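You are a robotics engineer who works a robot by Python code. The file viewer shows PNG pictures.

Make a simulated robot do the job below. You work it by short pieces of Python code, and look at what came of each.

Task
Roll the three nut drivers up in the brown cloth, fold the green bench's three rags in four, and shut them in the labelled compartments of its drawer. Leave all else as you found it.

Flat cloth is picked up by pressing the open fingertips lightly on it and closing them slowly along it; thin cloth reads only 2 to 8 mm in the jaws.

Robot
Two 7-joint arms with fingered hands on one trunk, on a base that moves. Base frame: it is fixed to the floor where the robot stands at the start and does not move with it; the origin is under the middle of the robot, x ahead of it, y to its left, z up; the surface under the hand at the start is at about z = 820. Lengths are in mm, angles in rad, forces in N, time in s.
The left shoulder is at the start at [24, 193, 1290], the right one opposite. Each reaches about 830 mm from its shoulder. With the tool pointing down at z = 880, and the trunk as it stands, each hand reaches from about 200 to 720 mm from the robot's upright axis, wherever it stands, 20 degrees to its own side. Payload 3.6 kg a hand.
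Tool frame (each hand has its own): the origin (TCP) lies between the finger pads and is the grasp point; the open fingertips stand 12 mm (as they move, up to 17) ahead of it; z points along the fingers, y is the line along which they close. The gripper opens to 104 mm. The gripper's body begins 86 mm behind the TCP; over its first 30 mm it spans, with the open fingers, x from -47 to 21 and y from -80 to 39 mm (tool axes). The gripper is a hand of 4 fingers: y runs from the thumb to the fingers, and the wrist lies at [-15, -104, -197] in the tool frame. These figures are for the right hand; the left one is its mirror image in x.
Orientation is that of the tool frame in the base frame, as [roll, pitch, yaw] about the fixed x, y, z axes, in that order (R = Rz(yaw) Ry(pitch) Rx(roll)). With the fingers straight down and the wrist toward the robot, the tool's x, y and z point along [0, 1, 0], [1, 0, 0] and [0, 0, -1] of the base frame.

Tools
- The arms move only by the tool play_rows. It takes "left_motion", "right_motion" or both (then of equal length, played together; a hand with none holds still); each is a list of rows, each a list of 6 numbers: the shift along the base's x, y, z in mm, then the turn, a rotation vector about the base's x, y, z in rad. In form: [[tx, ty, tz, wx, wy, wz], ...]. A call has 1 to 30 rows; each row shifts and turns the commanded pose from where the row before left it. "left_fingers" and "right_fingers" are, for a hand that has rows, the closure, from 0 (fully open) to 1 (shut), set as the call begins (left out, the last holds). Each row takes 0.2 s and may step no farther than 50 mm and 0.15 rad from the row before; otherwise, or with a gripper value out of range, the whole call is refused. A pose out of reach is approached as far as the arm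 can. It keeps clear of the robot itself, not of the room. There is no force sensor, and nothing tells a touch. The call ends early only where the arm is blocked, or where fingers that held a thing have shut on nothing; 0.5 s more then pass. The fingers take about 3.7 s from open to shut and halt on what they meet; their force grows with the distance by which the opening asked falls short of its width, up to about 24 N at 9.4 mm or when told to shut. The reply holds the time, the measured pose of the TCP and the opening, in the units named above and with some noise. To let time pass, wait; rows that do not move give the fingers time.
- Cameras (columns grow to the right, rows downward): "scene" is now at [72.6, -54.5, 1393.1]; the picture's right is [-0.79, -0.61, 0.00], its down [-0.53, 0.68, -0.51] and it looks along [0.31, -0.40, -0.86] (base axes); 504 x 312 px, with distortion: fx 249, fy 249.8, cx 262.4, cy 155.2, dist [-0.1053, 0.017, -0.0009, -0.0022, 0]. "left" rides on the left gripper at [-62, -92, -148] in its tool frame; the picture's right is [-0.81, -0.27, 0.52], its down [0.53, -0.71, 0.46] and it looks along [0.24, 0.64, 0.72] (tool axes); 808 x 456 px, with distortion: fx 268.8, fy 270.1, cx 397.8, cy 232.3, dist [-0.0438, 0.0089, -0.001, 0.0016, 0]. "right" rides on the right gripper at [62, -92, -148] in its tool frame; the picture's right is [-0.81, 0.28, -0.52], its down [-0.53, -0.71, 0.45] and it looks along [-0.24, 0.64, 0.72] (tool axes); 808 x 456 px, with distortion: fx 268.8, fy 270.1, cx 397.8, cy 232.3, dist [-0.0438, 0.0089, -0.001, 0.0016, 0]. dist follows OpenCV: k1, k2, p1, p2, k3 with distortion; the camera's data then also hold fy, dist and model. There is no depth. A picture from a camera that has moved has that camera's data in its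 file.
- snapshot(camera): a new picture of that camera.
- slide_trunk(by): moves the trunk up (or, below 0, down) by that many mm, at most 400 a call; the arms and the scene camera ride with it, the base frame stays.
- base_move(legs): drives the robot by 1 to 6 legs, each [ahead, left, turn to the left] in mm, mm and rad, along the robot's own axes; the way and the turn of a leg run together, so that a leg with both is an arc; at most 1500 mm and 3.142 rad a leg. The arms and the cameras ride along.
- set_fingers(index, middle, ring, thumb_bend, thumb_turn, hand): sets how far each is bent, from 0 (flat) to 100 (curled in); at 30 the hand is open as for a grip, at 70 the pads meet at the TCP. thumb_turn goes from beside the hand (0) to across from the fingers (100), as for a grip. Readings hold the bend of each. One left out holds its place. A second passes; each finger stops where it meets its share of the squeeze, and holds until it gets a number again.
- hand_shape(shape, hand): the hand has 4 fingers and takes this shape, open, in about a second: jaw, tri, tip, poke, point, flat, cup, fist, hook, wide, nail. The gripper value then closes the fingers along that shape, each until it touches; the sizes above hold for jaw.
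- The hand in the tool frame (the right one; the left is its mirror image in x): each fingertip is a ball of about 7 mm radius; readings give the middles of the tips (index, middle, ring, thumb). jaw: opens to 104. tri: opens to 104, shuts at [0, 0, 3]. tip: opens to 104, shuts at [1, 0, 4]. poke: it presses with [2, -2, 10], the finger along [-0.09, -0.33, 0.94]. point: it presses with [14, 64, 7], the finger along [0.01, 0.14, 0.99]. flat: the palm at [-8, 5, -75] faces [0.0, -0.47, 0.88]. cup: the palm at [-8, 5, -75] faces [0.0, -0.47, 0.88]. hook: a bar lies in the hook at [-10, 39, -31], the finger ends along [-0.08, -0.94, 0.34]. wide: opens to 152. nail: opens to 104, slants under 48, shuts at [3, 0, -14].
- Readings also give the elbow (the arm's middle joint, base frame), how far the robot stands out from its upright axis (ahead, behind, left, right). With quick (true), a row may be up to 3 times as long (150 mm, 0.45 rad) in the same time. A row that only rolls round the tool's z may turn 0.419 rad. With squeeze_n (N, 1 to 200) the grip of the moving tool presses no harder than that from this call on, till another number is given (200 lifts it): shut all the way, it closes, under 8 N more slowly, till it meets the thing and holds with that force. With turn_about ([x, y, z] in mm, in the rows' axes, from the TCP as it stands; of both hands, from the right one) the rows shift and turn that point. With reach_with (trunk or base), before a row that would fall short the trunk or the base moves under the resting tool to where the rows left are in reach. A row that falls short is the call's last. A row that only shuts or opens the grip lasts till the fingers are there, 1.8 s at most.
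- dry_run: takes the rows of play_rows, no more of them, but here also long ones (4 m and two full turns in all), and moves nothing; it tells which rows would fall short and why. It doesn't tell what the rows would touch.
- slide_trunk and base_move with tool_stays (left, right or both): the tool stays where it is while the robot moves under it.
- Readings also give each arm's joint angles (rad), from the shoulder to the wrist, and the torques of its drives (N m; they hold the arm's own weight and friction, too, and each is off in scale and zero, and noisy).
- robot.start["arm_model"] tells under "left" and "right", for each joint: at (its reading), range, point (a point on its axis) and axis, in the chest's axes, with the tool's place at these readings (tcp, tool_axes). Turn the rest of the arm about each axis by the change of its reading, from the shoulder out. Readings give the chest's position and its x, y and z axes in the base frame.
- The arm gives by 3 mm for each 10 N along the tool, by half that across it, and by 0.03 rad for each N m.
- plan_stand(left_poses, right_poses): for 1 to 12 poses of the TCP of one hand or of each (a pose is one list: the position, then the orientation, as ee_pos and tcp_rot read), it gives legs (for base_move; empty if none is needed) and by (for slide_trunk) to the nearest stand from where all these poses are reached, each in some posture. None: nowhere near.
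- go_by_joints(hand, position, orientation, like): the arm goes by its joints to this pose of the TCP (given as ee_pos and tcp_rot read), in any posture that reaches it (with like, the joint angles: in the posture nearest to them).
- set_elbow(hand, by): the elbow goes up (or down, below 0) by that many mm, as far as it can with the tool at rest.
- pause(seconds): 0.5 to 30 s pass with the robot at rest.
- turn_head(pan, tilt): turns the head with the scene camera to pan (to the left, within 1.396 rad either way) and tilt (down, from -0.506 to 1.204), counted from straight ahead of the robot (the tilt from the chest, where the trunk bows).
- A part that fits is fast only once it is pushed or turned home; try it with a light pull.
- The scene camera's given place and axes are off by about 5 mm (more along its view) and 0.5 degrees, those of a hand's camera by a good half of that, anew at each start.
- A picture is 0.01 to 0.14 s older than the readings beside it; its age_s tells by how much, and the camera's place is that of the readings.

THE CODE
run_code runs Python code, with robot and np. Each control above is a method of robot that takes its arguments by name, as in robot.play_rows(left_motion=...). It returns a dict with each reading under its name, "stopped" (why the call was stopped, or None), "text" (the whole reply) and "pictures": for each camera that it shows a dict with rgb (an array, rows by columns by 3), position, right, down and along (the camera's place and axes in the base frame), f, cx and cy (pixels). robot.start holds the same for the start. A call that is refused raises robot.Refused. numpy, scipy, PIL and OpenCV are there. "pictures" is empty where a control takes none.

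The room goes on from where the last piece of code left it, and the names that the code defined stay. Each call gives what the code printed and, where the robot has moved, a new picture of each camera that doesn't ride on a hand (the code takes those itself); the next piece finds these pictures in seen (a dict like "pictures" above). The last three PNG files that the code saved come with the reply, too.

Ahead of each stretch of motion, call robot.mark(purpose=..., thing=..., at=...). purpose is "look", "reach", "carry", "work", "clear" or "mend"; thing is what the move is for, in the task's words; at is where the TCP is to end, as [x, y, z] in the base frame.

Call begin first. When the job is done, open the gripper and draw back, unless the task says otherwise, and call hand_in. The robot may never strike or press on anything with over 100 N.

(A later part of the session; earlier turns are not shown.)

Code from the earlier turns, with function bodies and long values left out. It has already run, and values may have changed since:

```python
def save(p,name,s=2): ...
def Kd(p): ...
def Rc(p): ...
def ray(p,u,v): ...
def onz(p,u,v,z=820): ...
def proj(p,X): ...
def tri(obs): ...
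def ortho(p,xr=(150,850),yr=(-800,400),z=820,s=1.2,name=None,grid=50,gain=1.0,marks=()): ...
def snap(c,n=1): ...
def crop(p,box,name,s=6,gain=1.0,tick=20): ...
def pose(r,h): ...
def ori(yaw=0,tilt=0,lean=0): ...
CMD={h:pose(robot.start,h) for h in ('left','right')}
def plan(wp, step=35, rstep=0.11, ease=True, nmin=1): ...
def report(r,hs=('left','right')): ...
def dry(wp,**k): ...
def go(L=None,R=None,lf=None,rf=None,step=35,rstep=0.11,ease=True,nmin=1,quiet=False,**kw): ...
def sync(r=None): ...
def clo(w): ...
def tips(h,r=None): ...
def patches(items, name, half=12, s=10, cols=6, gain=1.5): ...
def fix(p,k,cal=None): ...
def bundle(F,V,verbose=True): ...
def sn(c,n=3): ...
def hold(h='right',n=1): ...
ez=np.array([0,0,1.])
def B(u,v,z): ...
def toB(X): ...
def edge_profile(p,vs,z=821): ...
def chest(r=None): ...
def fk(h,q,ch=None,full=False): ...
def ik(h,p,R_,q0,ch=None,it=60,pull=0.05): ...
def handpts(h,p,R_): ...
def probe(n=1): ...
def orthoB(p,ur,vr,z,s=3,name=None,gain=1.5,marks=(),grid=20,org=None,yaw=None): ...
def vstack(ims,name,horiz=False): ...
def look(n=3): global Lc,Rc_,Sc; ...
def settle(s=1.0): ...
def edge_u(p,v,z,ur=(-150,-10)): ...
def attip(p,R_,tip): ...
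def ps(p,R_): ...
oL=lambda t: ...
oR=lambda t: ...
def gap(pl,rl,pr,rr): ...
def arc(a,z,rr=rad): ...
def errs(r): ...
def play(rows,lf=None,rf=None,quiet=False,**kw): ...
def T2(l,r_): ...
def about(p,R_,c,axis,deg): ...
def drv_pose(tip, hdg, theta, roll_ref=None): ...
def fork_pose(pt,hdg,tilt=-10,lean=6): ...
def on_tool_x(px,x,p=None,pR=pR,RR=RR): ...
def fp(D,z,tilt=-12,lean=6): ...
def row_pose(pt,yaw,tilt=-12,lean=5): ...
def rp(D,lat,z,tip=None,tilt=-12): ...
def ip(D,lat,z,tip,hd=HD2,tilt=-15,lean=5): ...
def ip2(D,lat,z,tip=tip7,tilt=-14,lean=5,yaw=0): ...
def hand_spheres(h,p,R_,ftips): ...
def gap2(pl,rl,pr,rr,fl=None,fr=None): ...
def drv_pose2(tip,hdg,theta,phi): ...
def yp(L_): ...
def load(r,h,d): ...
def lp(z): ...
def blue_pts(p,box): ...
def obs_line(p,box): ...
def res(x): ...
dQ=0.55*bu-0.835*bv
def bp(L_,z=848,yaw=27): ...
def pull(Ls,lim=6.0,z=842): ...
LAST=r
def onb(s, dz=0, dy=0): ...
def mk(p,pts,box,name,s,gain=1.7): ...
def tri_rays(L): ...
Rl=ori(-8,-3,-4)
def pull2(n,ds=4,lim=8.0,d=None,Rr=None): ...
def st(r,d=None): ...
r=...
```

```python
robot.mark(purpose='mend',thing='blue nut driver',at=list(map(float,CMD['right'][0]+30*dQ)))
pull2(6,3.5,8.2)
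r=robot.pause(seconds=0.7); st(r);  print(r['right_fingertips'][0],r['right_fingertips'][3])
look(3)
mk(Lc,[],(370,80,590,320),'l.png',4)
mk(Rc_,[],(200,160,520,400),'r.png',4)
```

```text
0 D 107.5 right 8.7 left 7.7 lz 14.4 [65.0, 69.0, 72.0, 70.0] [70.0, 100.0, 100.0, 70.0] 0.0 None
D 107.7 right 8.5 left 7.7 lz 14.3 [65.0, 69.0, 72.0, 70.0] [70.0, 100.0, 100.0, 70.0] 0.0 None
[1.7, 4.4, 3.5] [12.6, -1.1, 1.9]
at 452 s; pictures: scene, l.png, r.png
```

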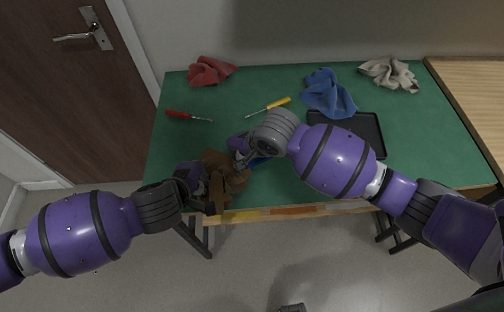

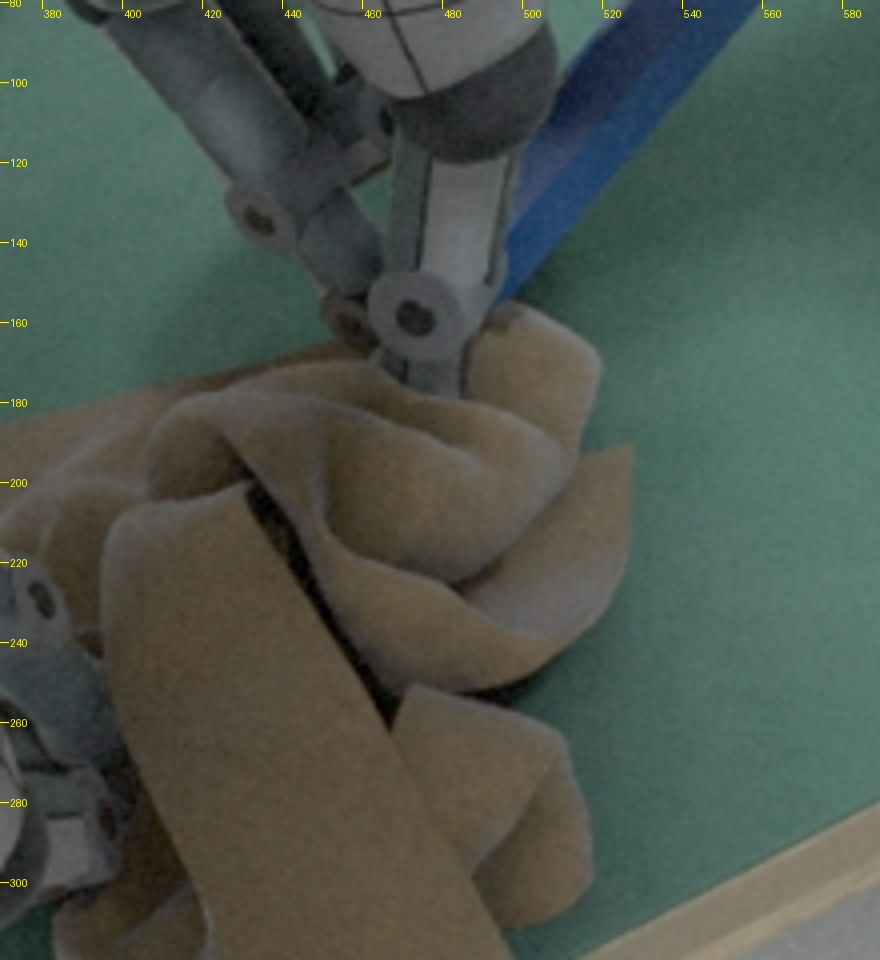

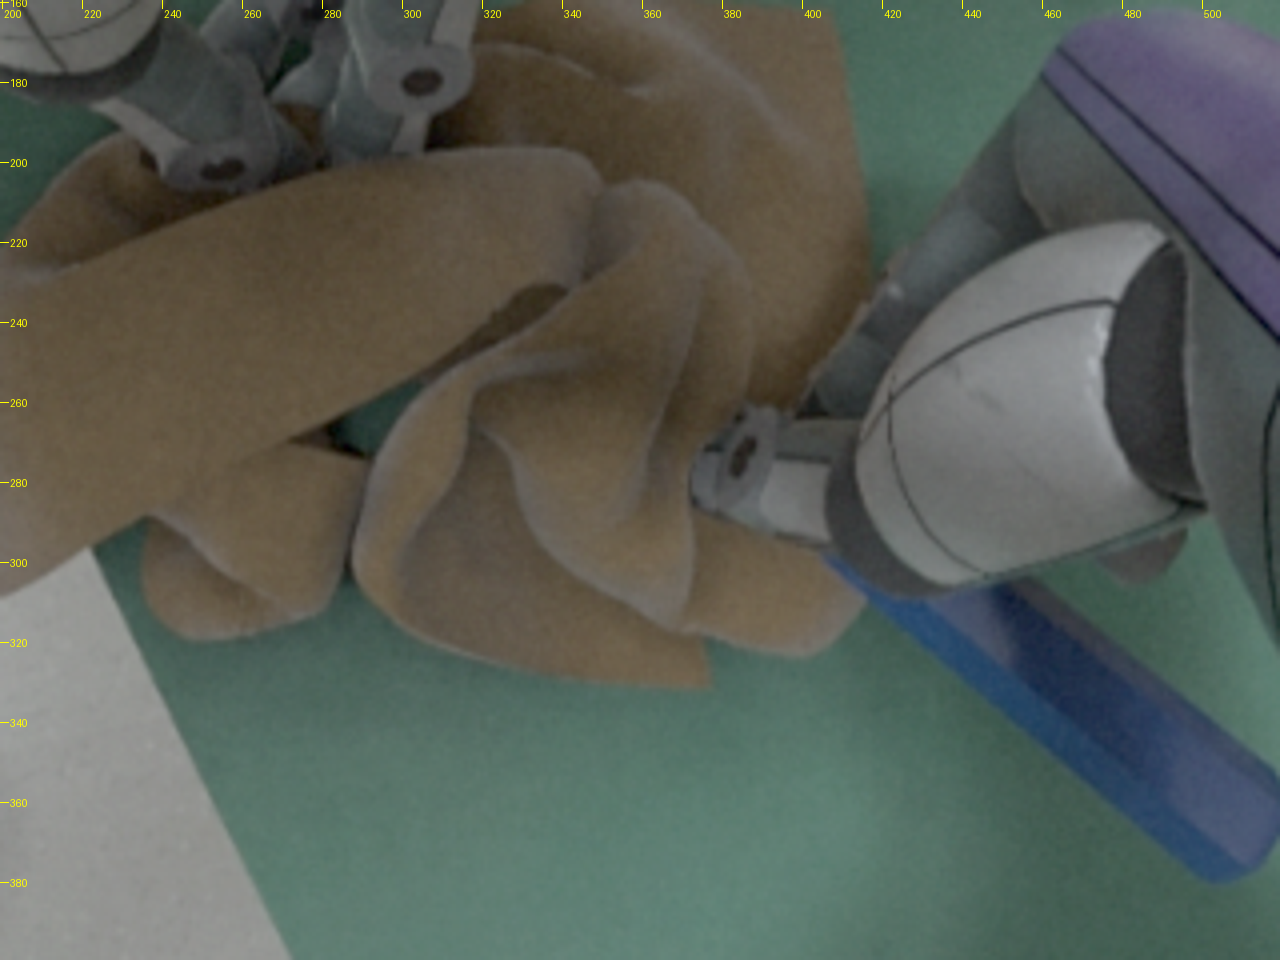

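```python
for yw in (18,10,2):
    g=gap2(*CMD['left'],CMD['right'][0],ori(yw,6,6)); print(g)
    if g[0]<8: break
    e=-load(LAST,'right',dQ); p=CMD['right'][0]-dQ*max(0,e-7.0)
    r=go(R=[(p,ori(yw,6,6))],rstep=0.05,quiet=True); st(r); print(r['right_fingertips'][0],r['right_fingertips'][3])
    if r['stopped']: break
look(3)
mk(Lc,[],(340,80,590,320),'l.png',4)
mk(Rc_,[],(200,160,520,400),'r.png',4)
```

```text
(np.float64(52.6), 28, 28)
D 106.3 right 8.2 left 7.7 lz 14.3 [65.0, 69.0, 72.0, 70.0] [70.0, 100.0, 100.0, 70.0] 0.0 None
[1.6, 3.0, 3.8] [11.8, -2.9, 2.8]
(np.float64(47.7), 28, 28)
D 105.9 right 7.6 left 7.5 lz 14.3 [65.0, 69.0, 72.0, 70.0] [70.0, 100.0, 100.0, 70.0] 0.0 None
[1.6, 3.0, 3.8] [11.8, -5.1, 2.6]
(np.float64(46.5), 28, 28)
D 105.9 right 7.1 left 7.4 lz 14.2 [65.0, 69.0, 72.0, 70.0] [70.0, 100.0, 100.0, 70.0] 0.0 None
[2.2, 1.9, 3.6] [10.3, -7.3, 3.6]
at 456 s; pictures: scene, l.png, r.png
```

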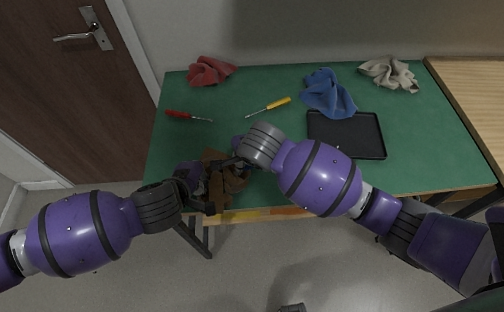

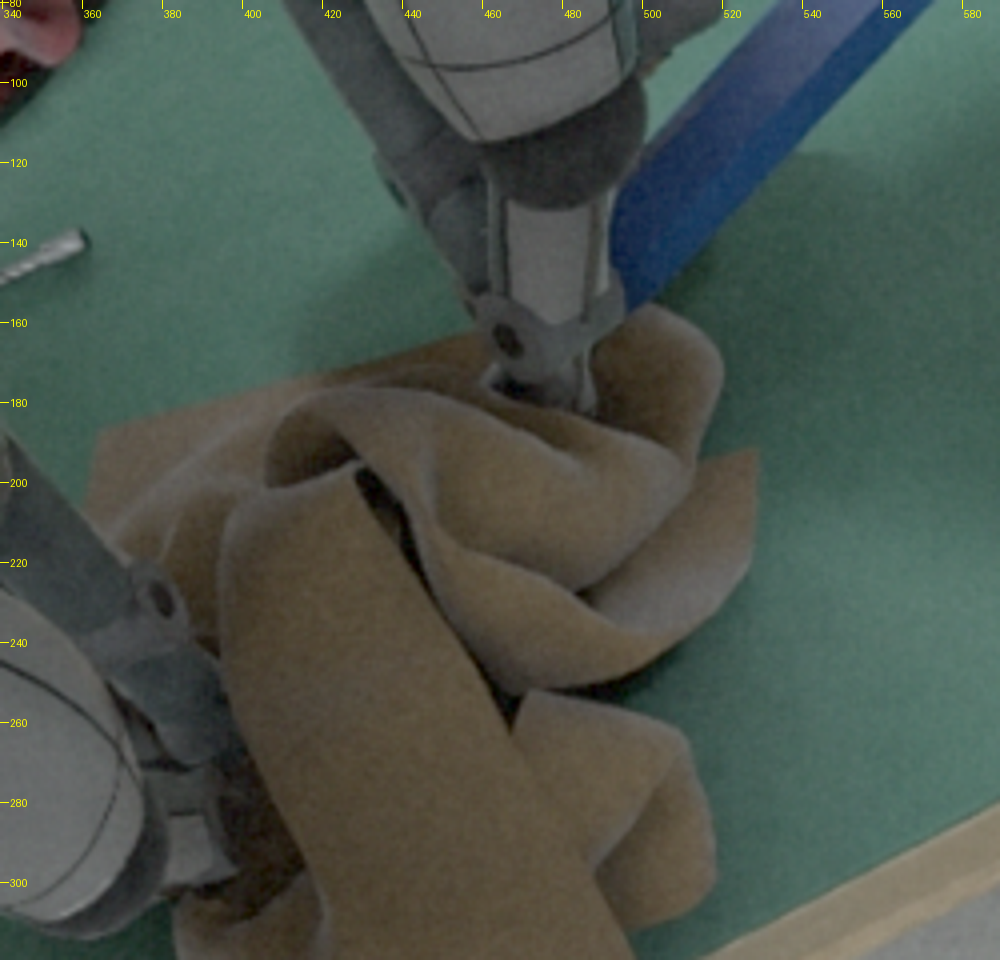

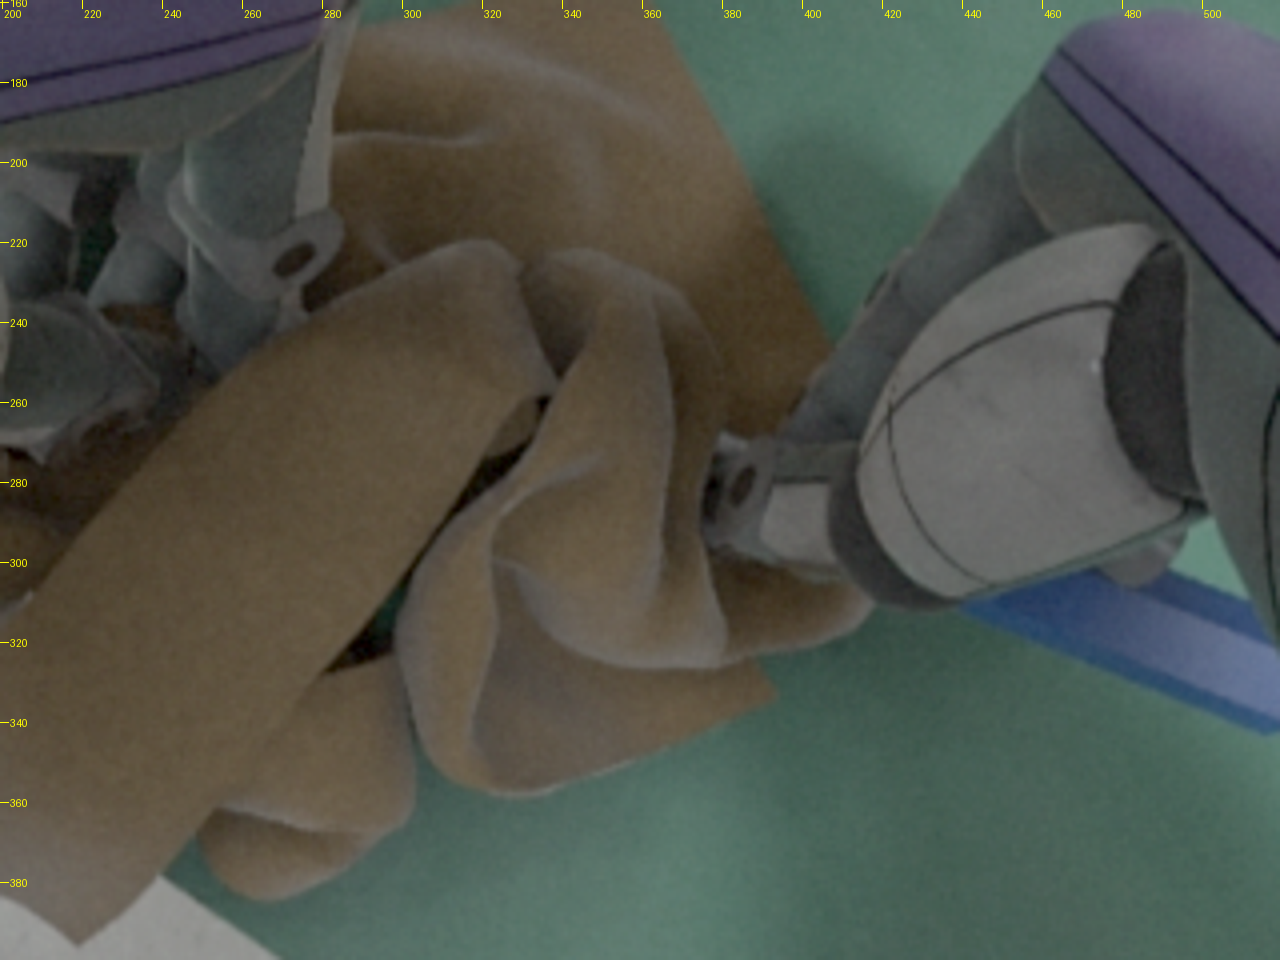

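```python
robot.mark(purpose='mend',thing='blue nut driver',at=list(map(float,B(-50,10,1010))))
p=CMD['right'][0]-14*dQ
r=go(R=[(p,ori(16,6,6))],L=[(B(-138,90,836),Rl)],step=5,quiet=True); st(r)
r=go(L=[(B(-138,96,850),Rl),(B(-135,130,895),ori(-15,-8,-4))],lf=clo(60),step=6,nmin=10,quiet=True)
r=go(R=[(B(-62,8,900),ori(20,4,4)),(B(-50,10,1010),ori(22,0,0))],L=[(B(-130,150,915),ori(-25,-15,-4))],step=14)
print(r['right_fingertips'])
r=robot.pause(seconds=1.0)
look(4)
save(Lc,'l.png',2); save(Rc_,'r.png',2); crop(Sc,(150,90,330,230),'s.png',6,1.5)
```

```text
D 101.7 right 1.4 left 2.9 lz 2.8 [65.0, 69.0, 72.0, 70.0] [70.0, 100.0, 100.0, 70.0] 0.0 None
Traceback (most recent call last):
  File "code170", line 5, in <module>
    r=go(R=[(B(-62,8,900),ori(20,4,4)),(B(-50,10,1010),ori(22,0,0))],L=[(B(-130,150,915),ori(-25,-15,-4))],step=14)
  File "code6", line 66, in go
    return play(plan(wp,step,rstep,ease,nmin),lf,rf,quiet,**kw)
                ~~~~^^^^^^^^^^^^^^^^^^^^^^^^^
  File "code6", line 21, in plan
    Pp=PchipInterpolator(T,np.array([p for p,_ in pts[h]]))(t)
       ~~~~~~~~~~~~~~~~~^^^^^^^^^^^^^^^^^^^^^^^^^^^^^^^^^^^
ValueError: The length of `y` along `axis`=0 doesn't match the length of `x`
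at 460 s; pictures: scene
```

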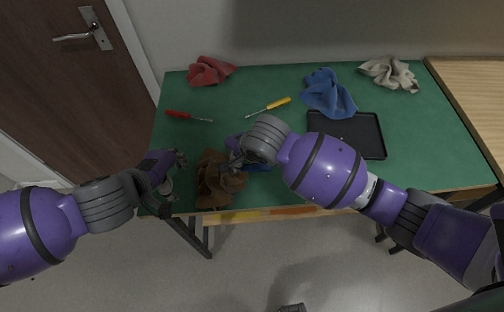

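```python
r=go(R=[(B(-62,8,900),ori(20,4,4)),(B(-50,10,1010),ori(22,0,0))],L=[(B(-133,140,903),ori(-19,-11,-4)),(B(-130,150,915),ori(-25,-15,-4))],step=14)
print(r['right_fingertips'])
r=robot.pause(seconds=1.0)
look(4)
save(Lc,'l.png',2); save(Rc_,'r.png',2); crop(Sc,(150,90,330,230),'s.png',6,1.5)
```

```text
left pos [378.  153.2 915. ] err [-0.   0.5  0. ] rerr [0.2 0.2 0.1] w 59.4 bend [47.0, 47.0, 47.0, 48.0, 100.0] elbow [107.0, 468.0, 1184.0]
right pos [ 438.8    3.3 1010.9] err [-0.8 -0.4  0.9] rerr [0.2 0.2 0. ] w 0.0 bend [72.0, 100.0, 100.0, 70.0, 97.0] elbow [215.0, -269.0, 1073.0]
["left joints allow a turn about the tool's z of: [5.236, -2.094]", "right joints allow a turn about the tool's z of: [0.698, -3.491]"]
[[3.9, -3.2, 2.1], [-9.2, -2.7, -57.9], [-25.3, -3.6, -65.4], [12.3, -1.0, 2.2]]
at 466 s; pictures: scene, l.png, r.png, s.png
```

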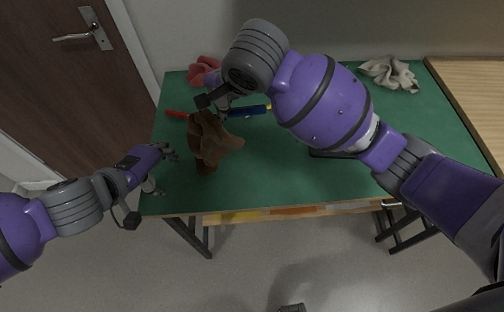

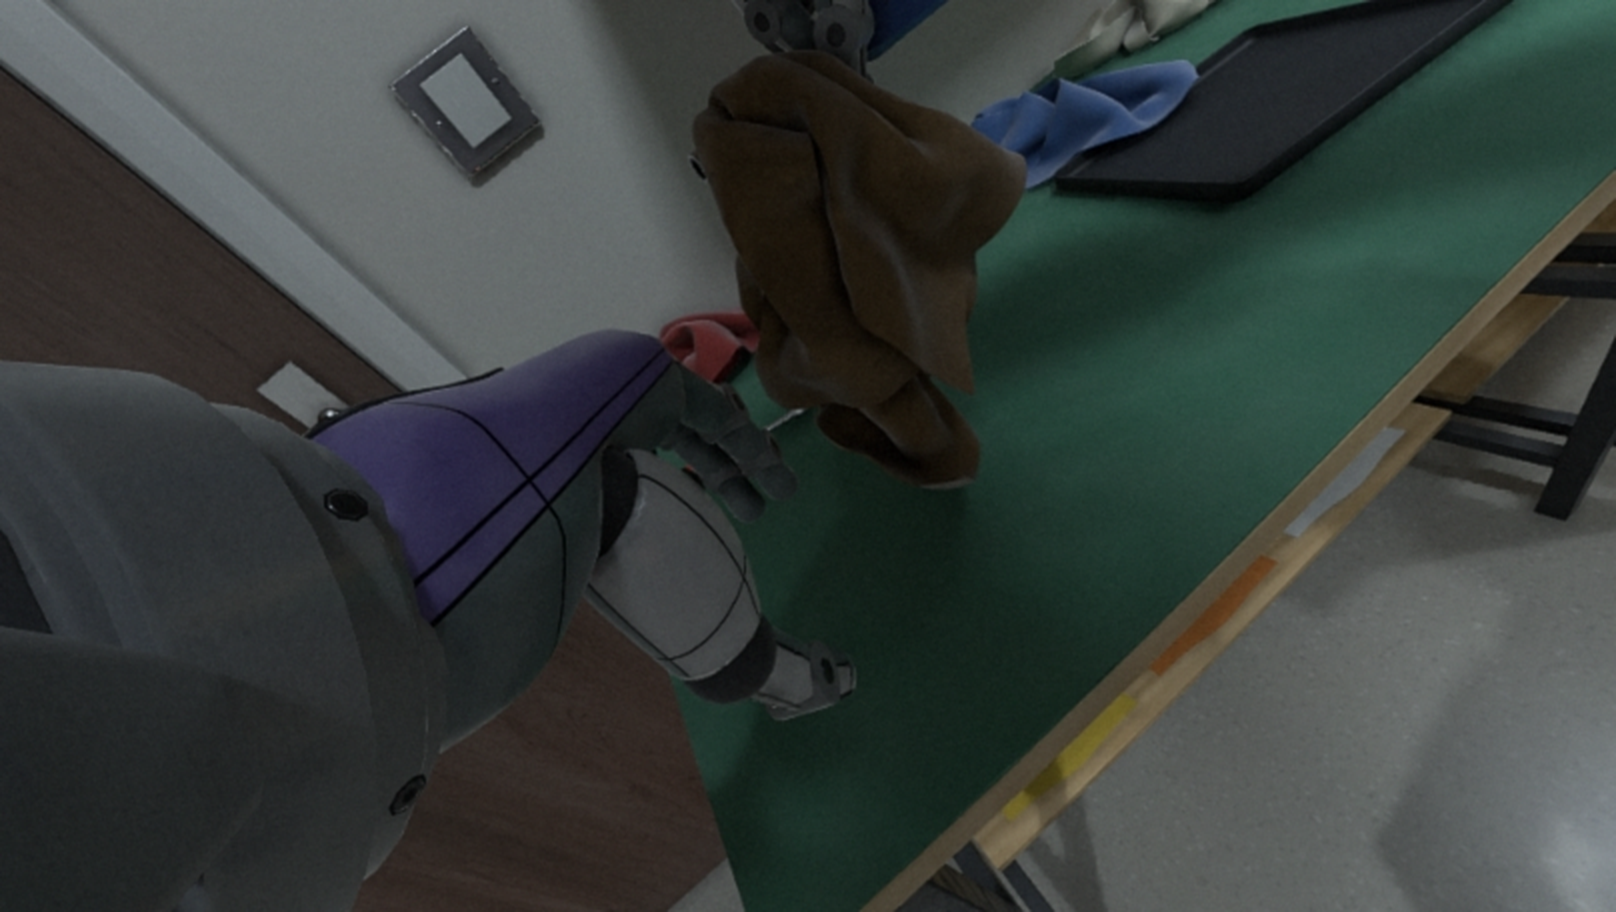

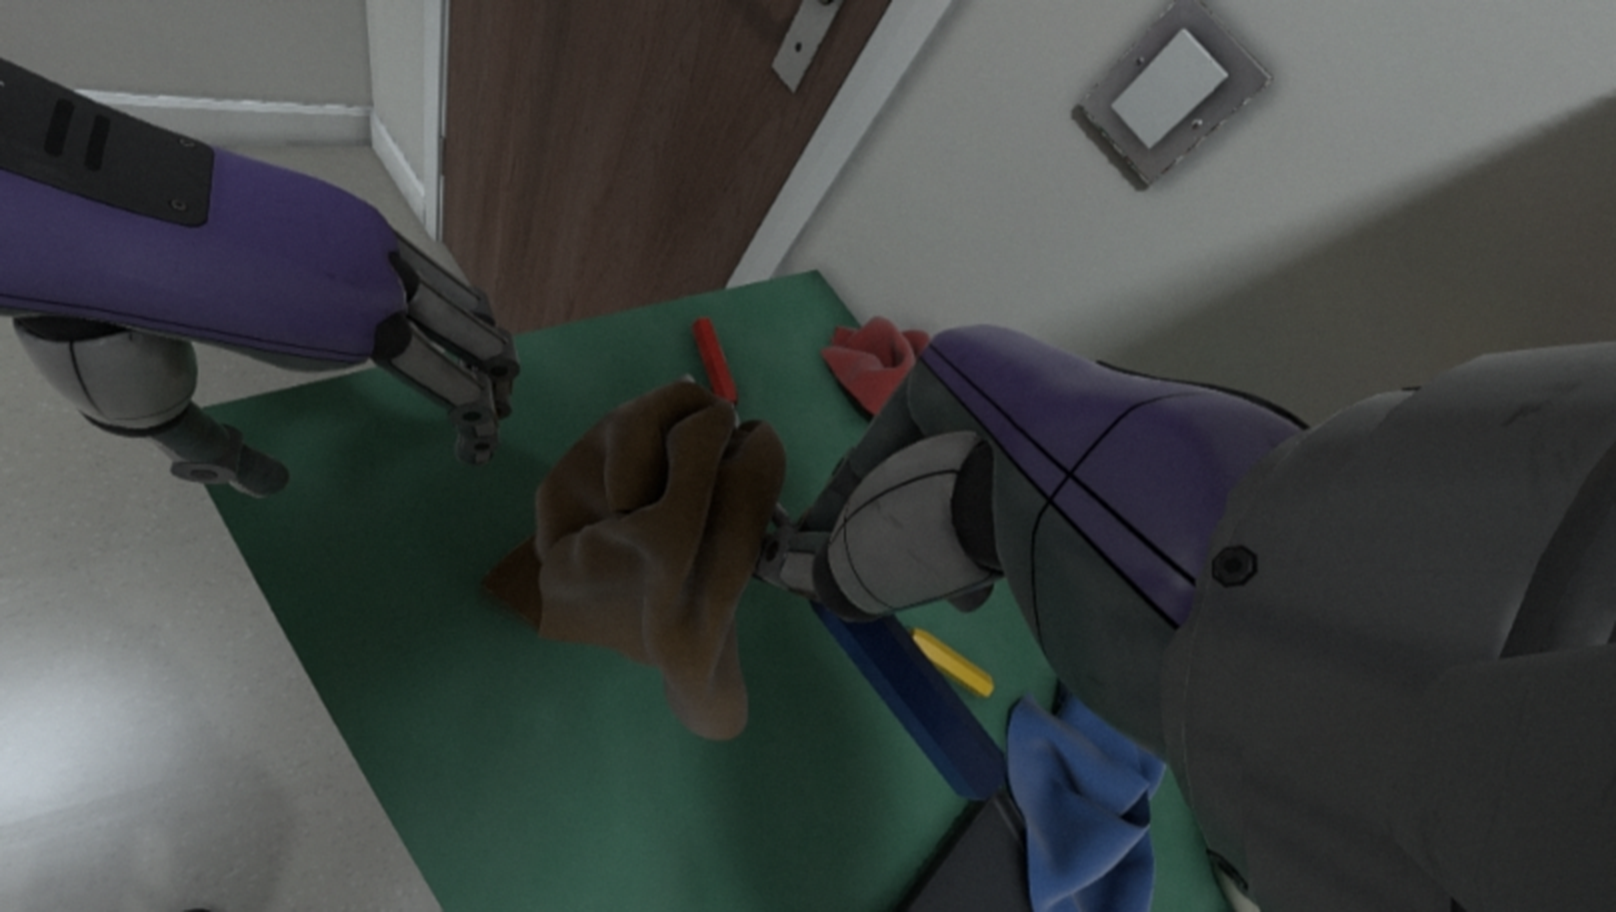

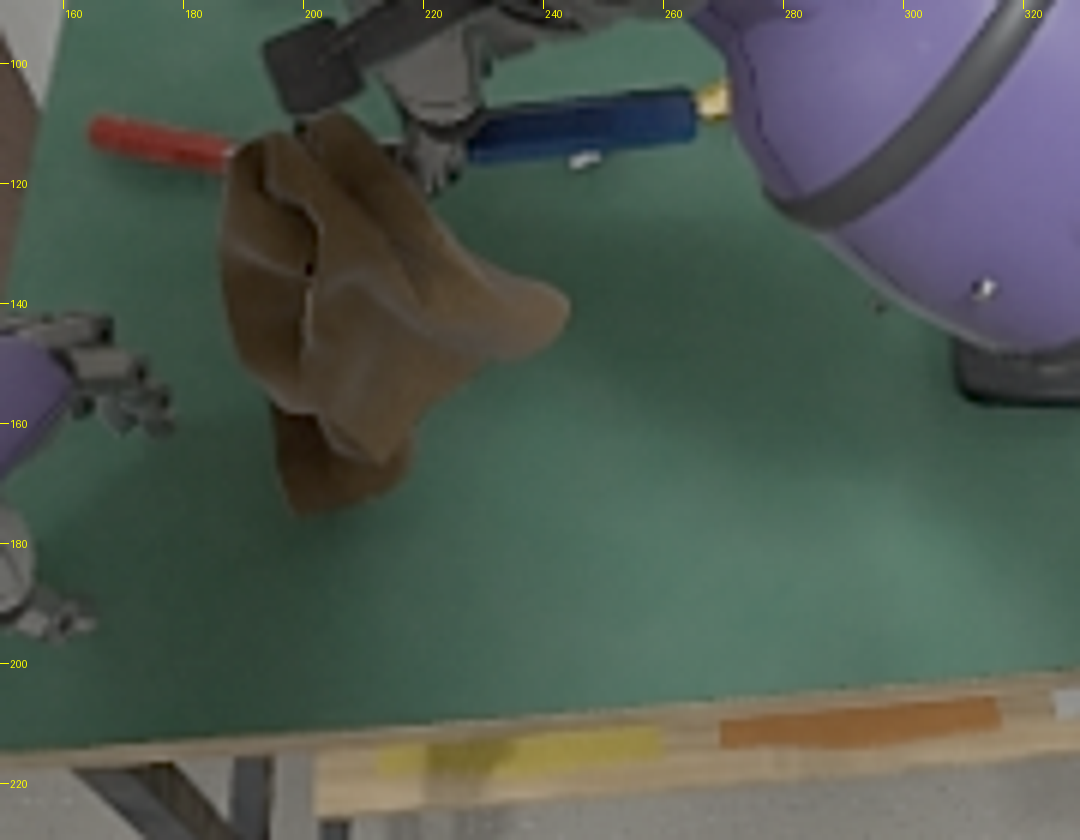

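```python
look(8)
crop(Lc,(320,0,530,260),'l.png',5,2.3); crop(Rc_,(230,170,420,390),'r.png',6,2.3)
for nm,l,r2 in [('tip',(349,83),(344,190)),('corner1',(486,196),(270,318)),('low',(465,243),(242,292)),('lipend',(512,88),(360,365))]:
    X,e=T2(l,r2); print(nm,toB(X).round(),e)
```

```text
tip [ -54.   82. 1022.] [0.3, 0.3]
corner1 [-107.   48.  899.] [0.8, 0.8]
low [-111.   85.  879.] [0.8, 0.8]
lipend [-81. -26. 947.] [0.1, 0.1]
at 467 s; pictures: l.png, r.png
```

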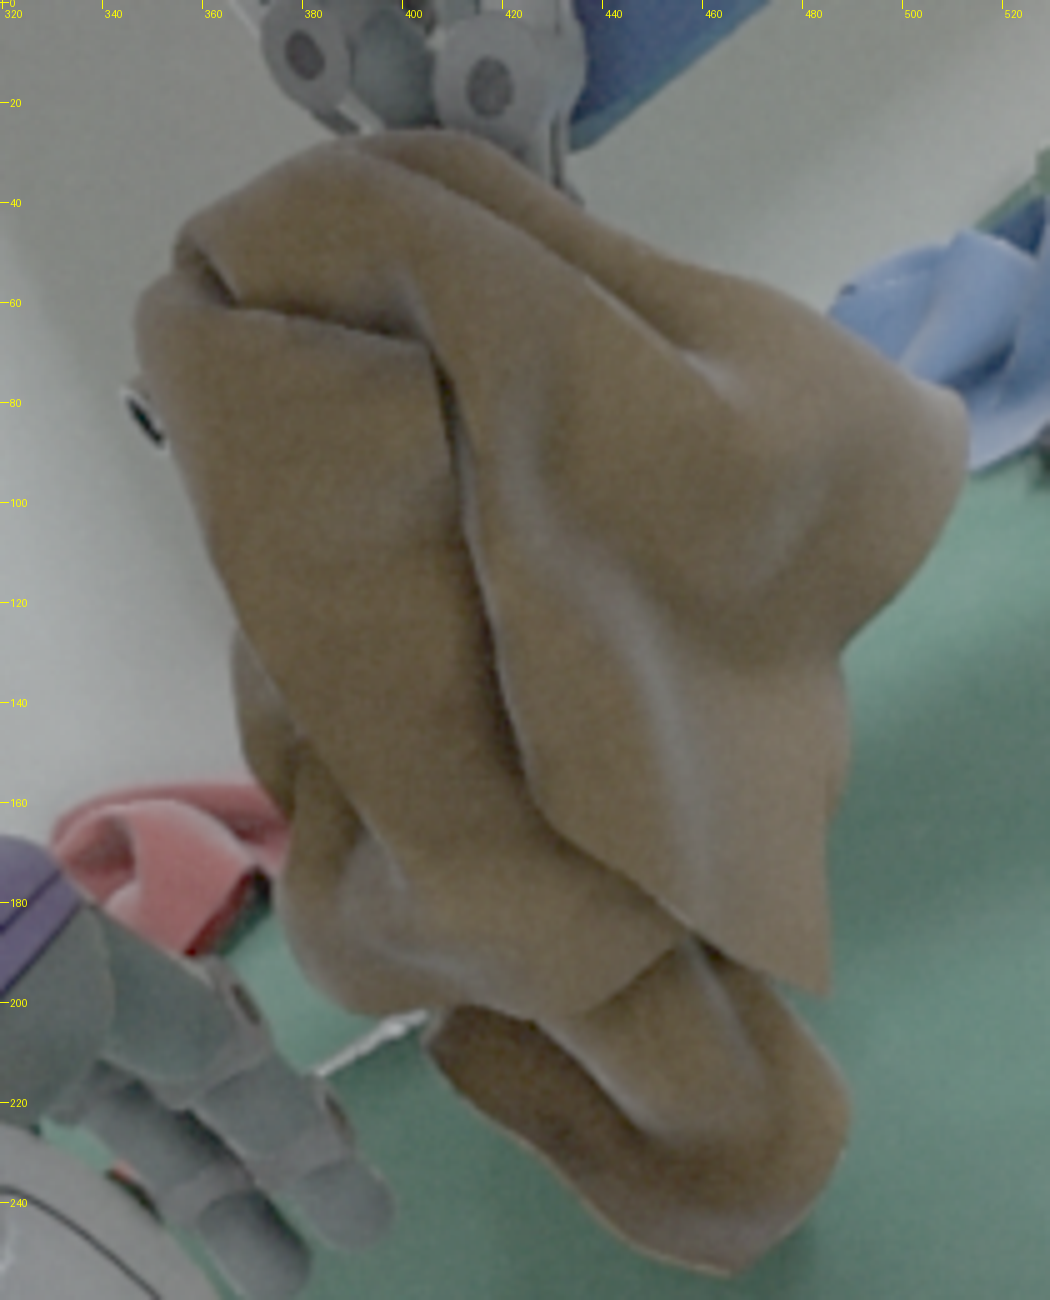

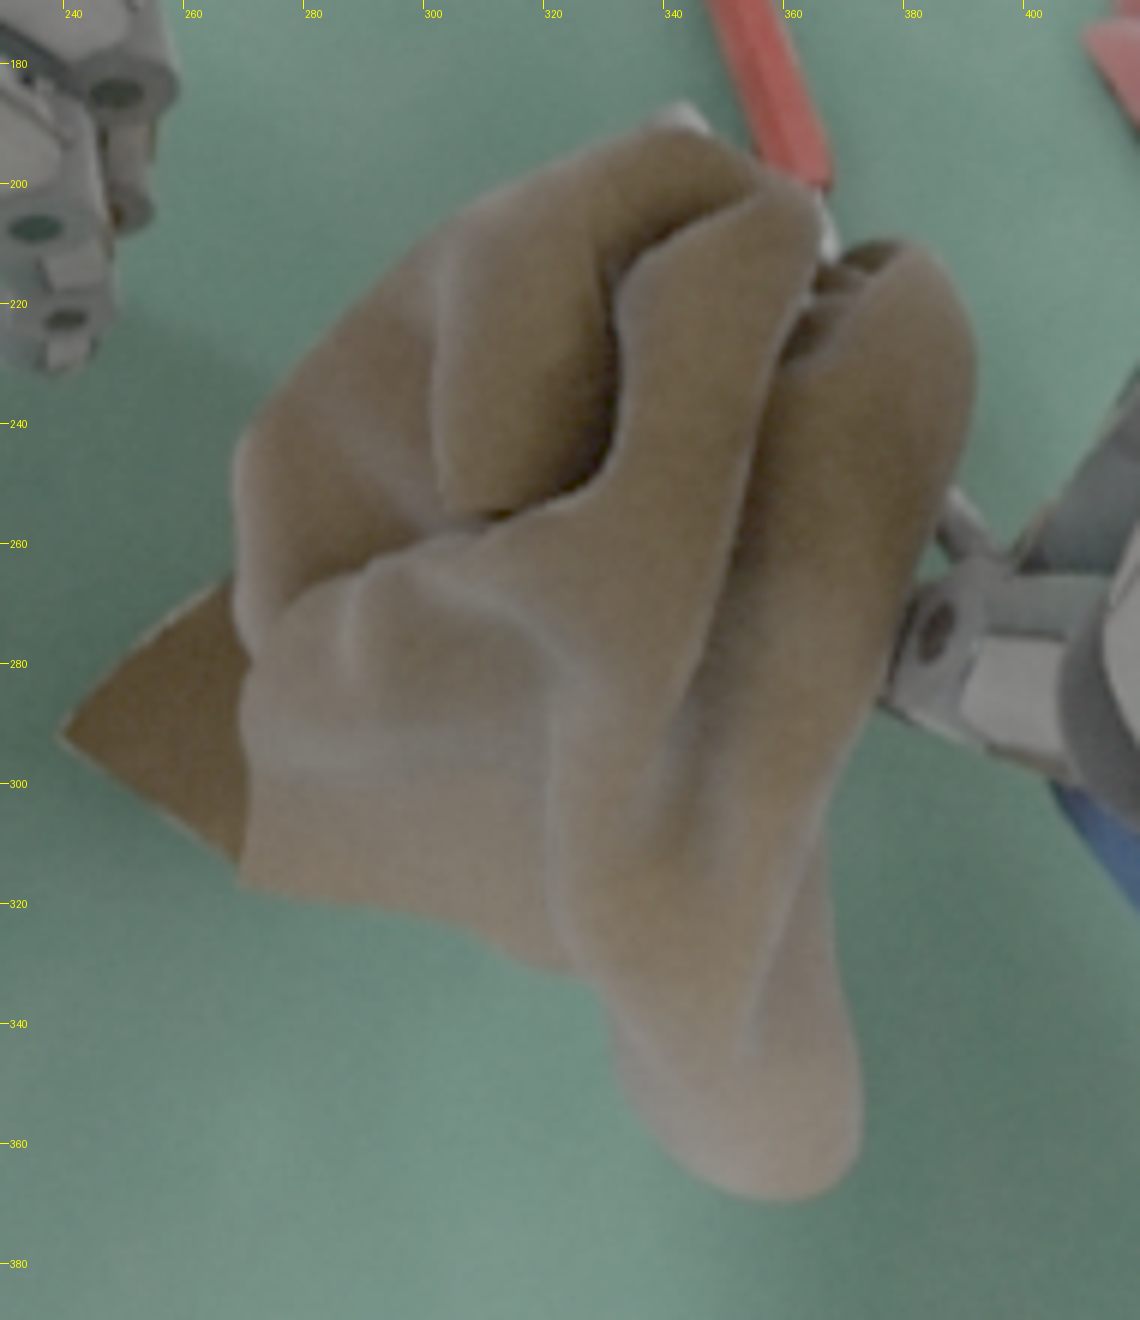

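```python
pr=B(-40,20,1020); Rr=ori(75,0,0); pl=B(-40,185,905); Rl=ori(-72,-15,0)
print(gap2(pl,Rl,pr,Rr)); 
robot.mark(purpose='look',thing='brown cloth',at=list(map(float,pl)))
r=go(R=[(pr,Rr)],L=[(pl,Rl)],step=14,rstep=0.08)
r=robot.pause(seconds=1.0)
look(8)
save(Lc,'l.png',2); crop(Rc_,(200,150,440,400),'r.png',5,2.2); crop(Sc,(150,80,330,230),'s.png',6,1.6)
```

```text
(np.float64(119.8), 15, 7)
left pos [471.2 176.5 904.7] err [-0.5  0.5 -0.3] rerr [-0.1  0.3  0.2] w 59.4 bend [47.0, 47.0, 47.0, 48.0, 100.0] elbow [254.0, 380.0, 1284.0]
right pos [ 450.8   12.6 1021.8] err [0.  0.3 1.8] rerr [-0.   0.2  0. ] w 0.0 bend [72.0, 100.0, 100.0, 70.0, 97.0] elbow [247.0, -282.0, 1115.0]
["left joints allow a turn about the tool's z of: [6.283, -3.84]", "right joints allow a turn about the tool's z of: [3.316, -2.443]"]
at 471 s; pictures: scene, l.png, r.png, s.png
```

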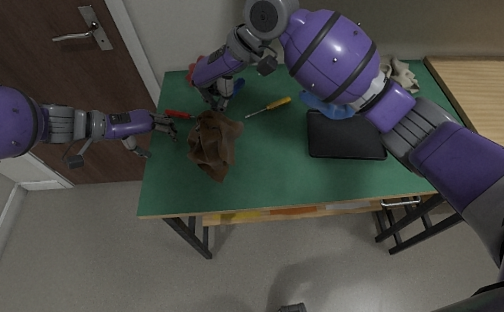

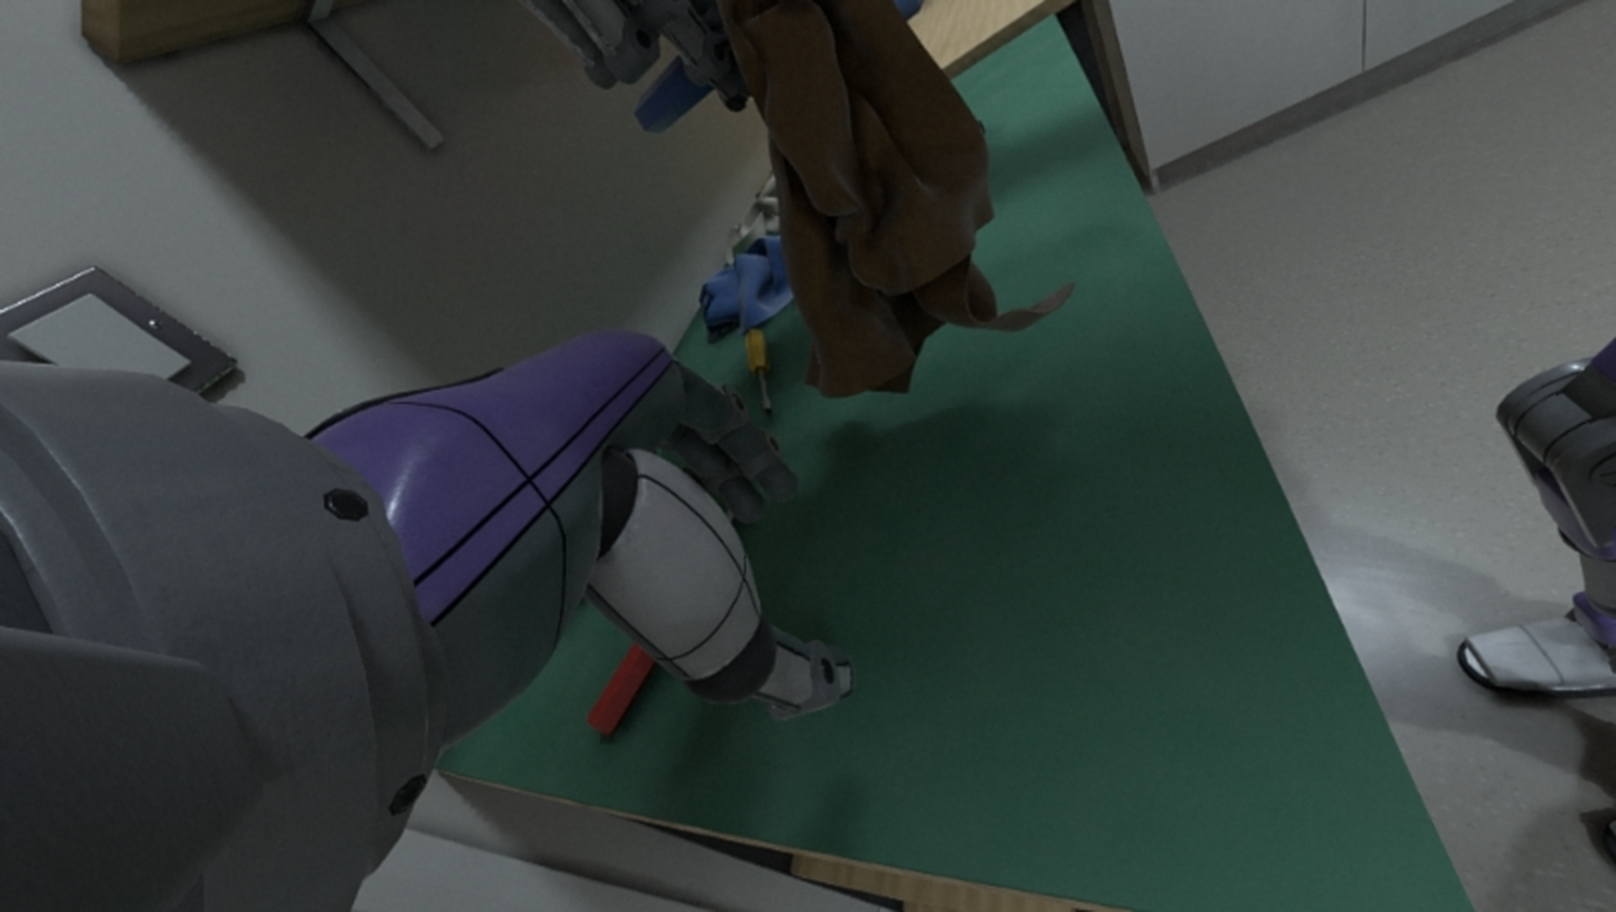

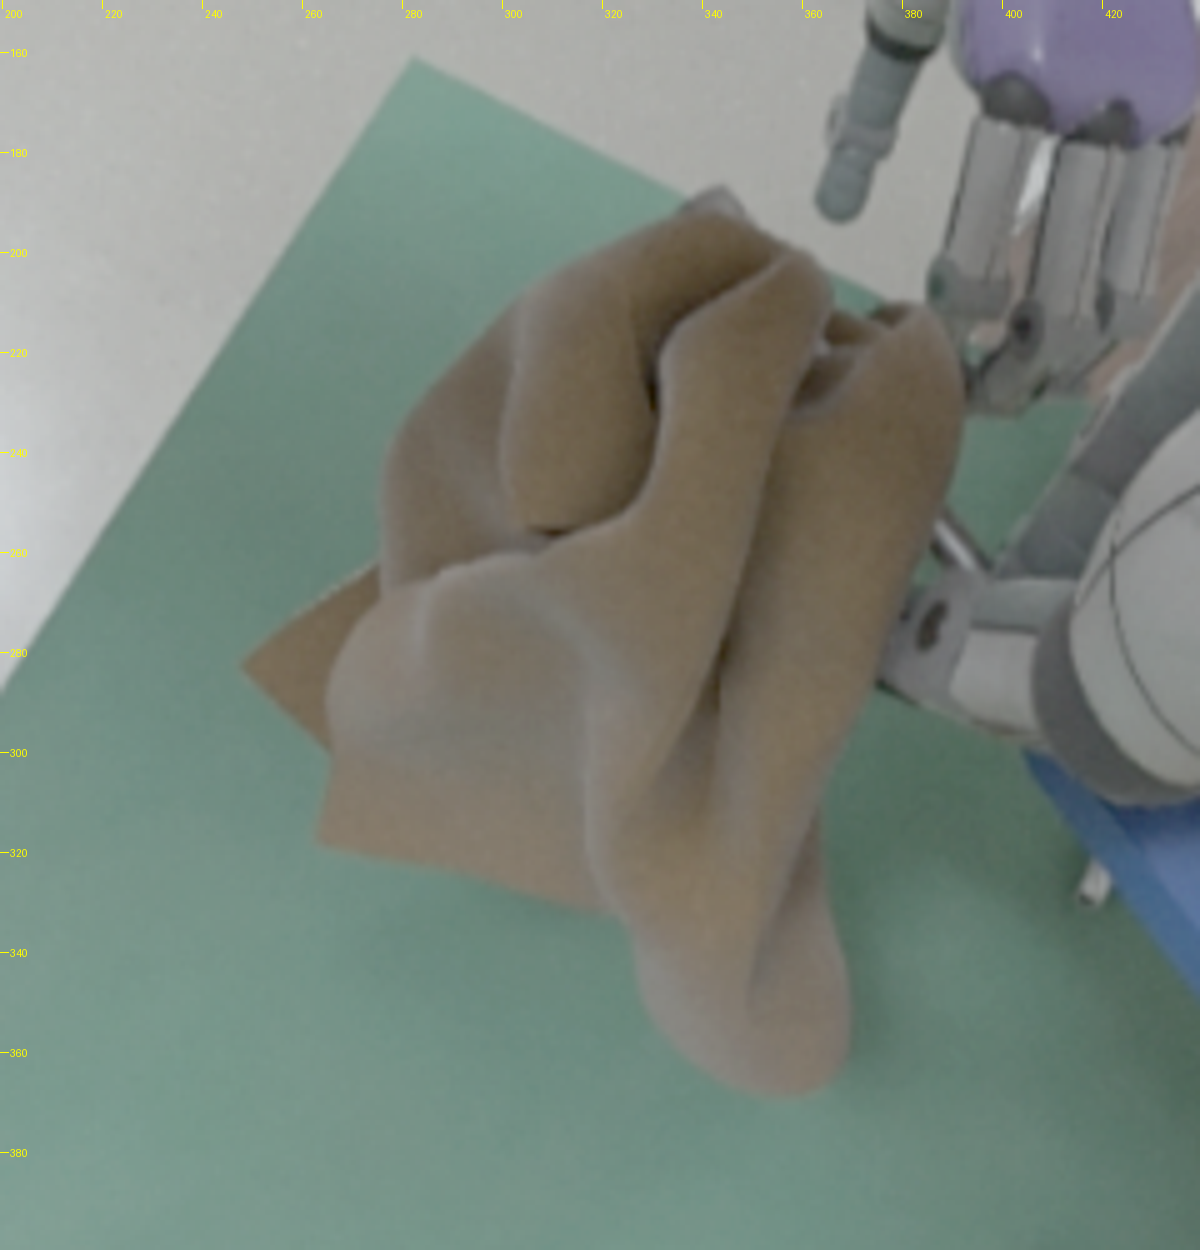

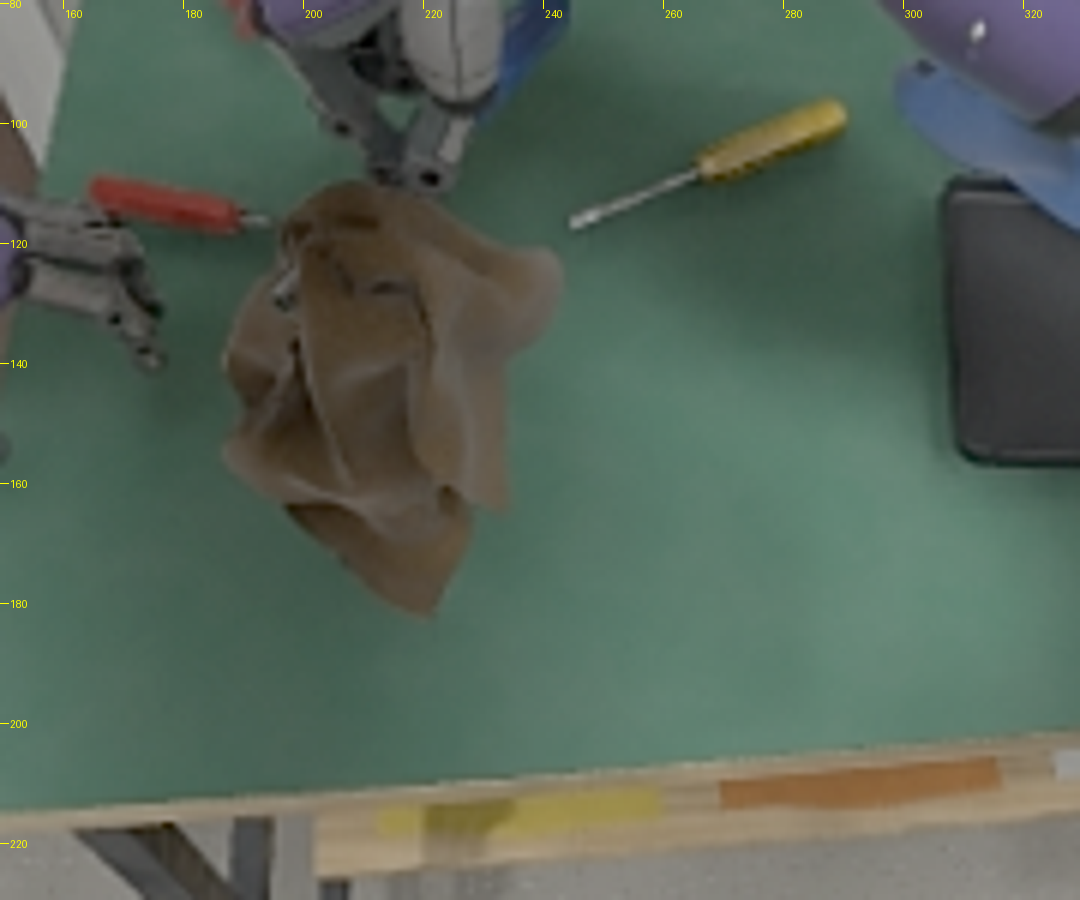

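```python
pl=B(-55,150,960); Rl=ori(-66,-34,0)
print(gap2(pl,Rl,*CMD['right']))
robot.mark(purpose='look',thing='brown cloth',at=list(map(float,pl)))
r=go(L=[(pl,Rl)],step=14,rstep=0.08)
look(10)
crop(Lc,(330,20,560,290),'l.png',5,2.6); save(Lc,'r.png',1)
```

```text
(np.float64(77.2), 1, 7)
left pos [452.1 143.5 960.1] err [-0.3  0.3  0.1] rerr [0.1 0.  0.2] w 59.4 bend [47.0, 47.0, 47.0, 48.0, 100.0] elbow [187.0, 441.0, 1245.0]
["left joints allow a turn about the tool's z of: [4.538, -0.524]"]
at 473 s; pictures: scene, l.png, r.png
```

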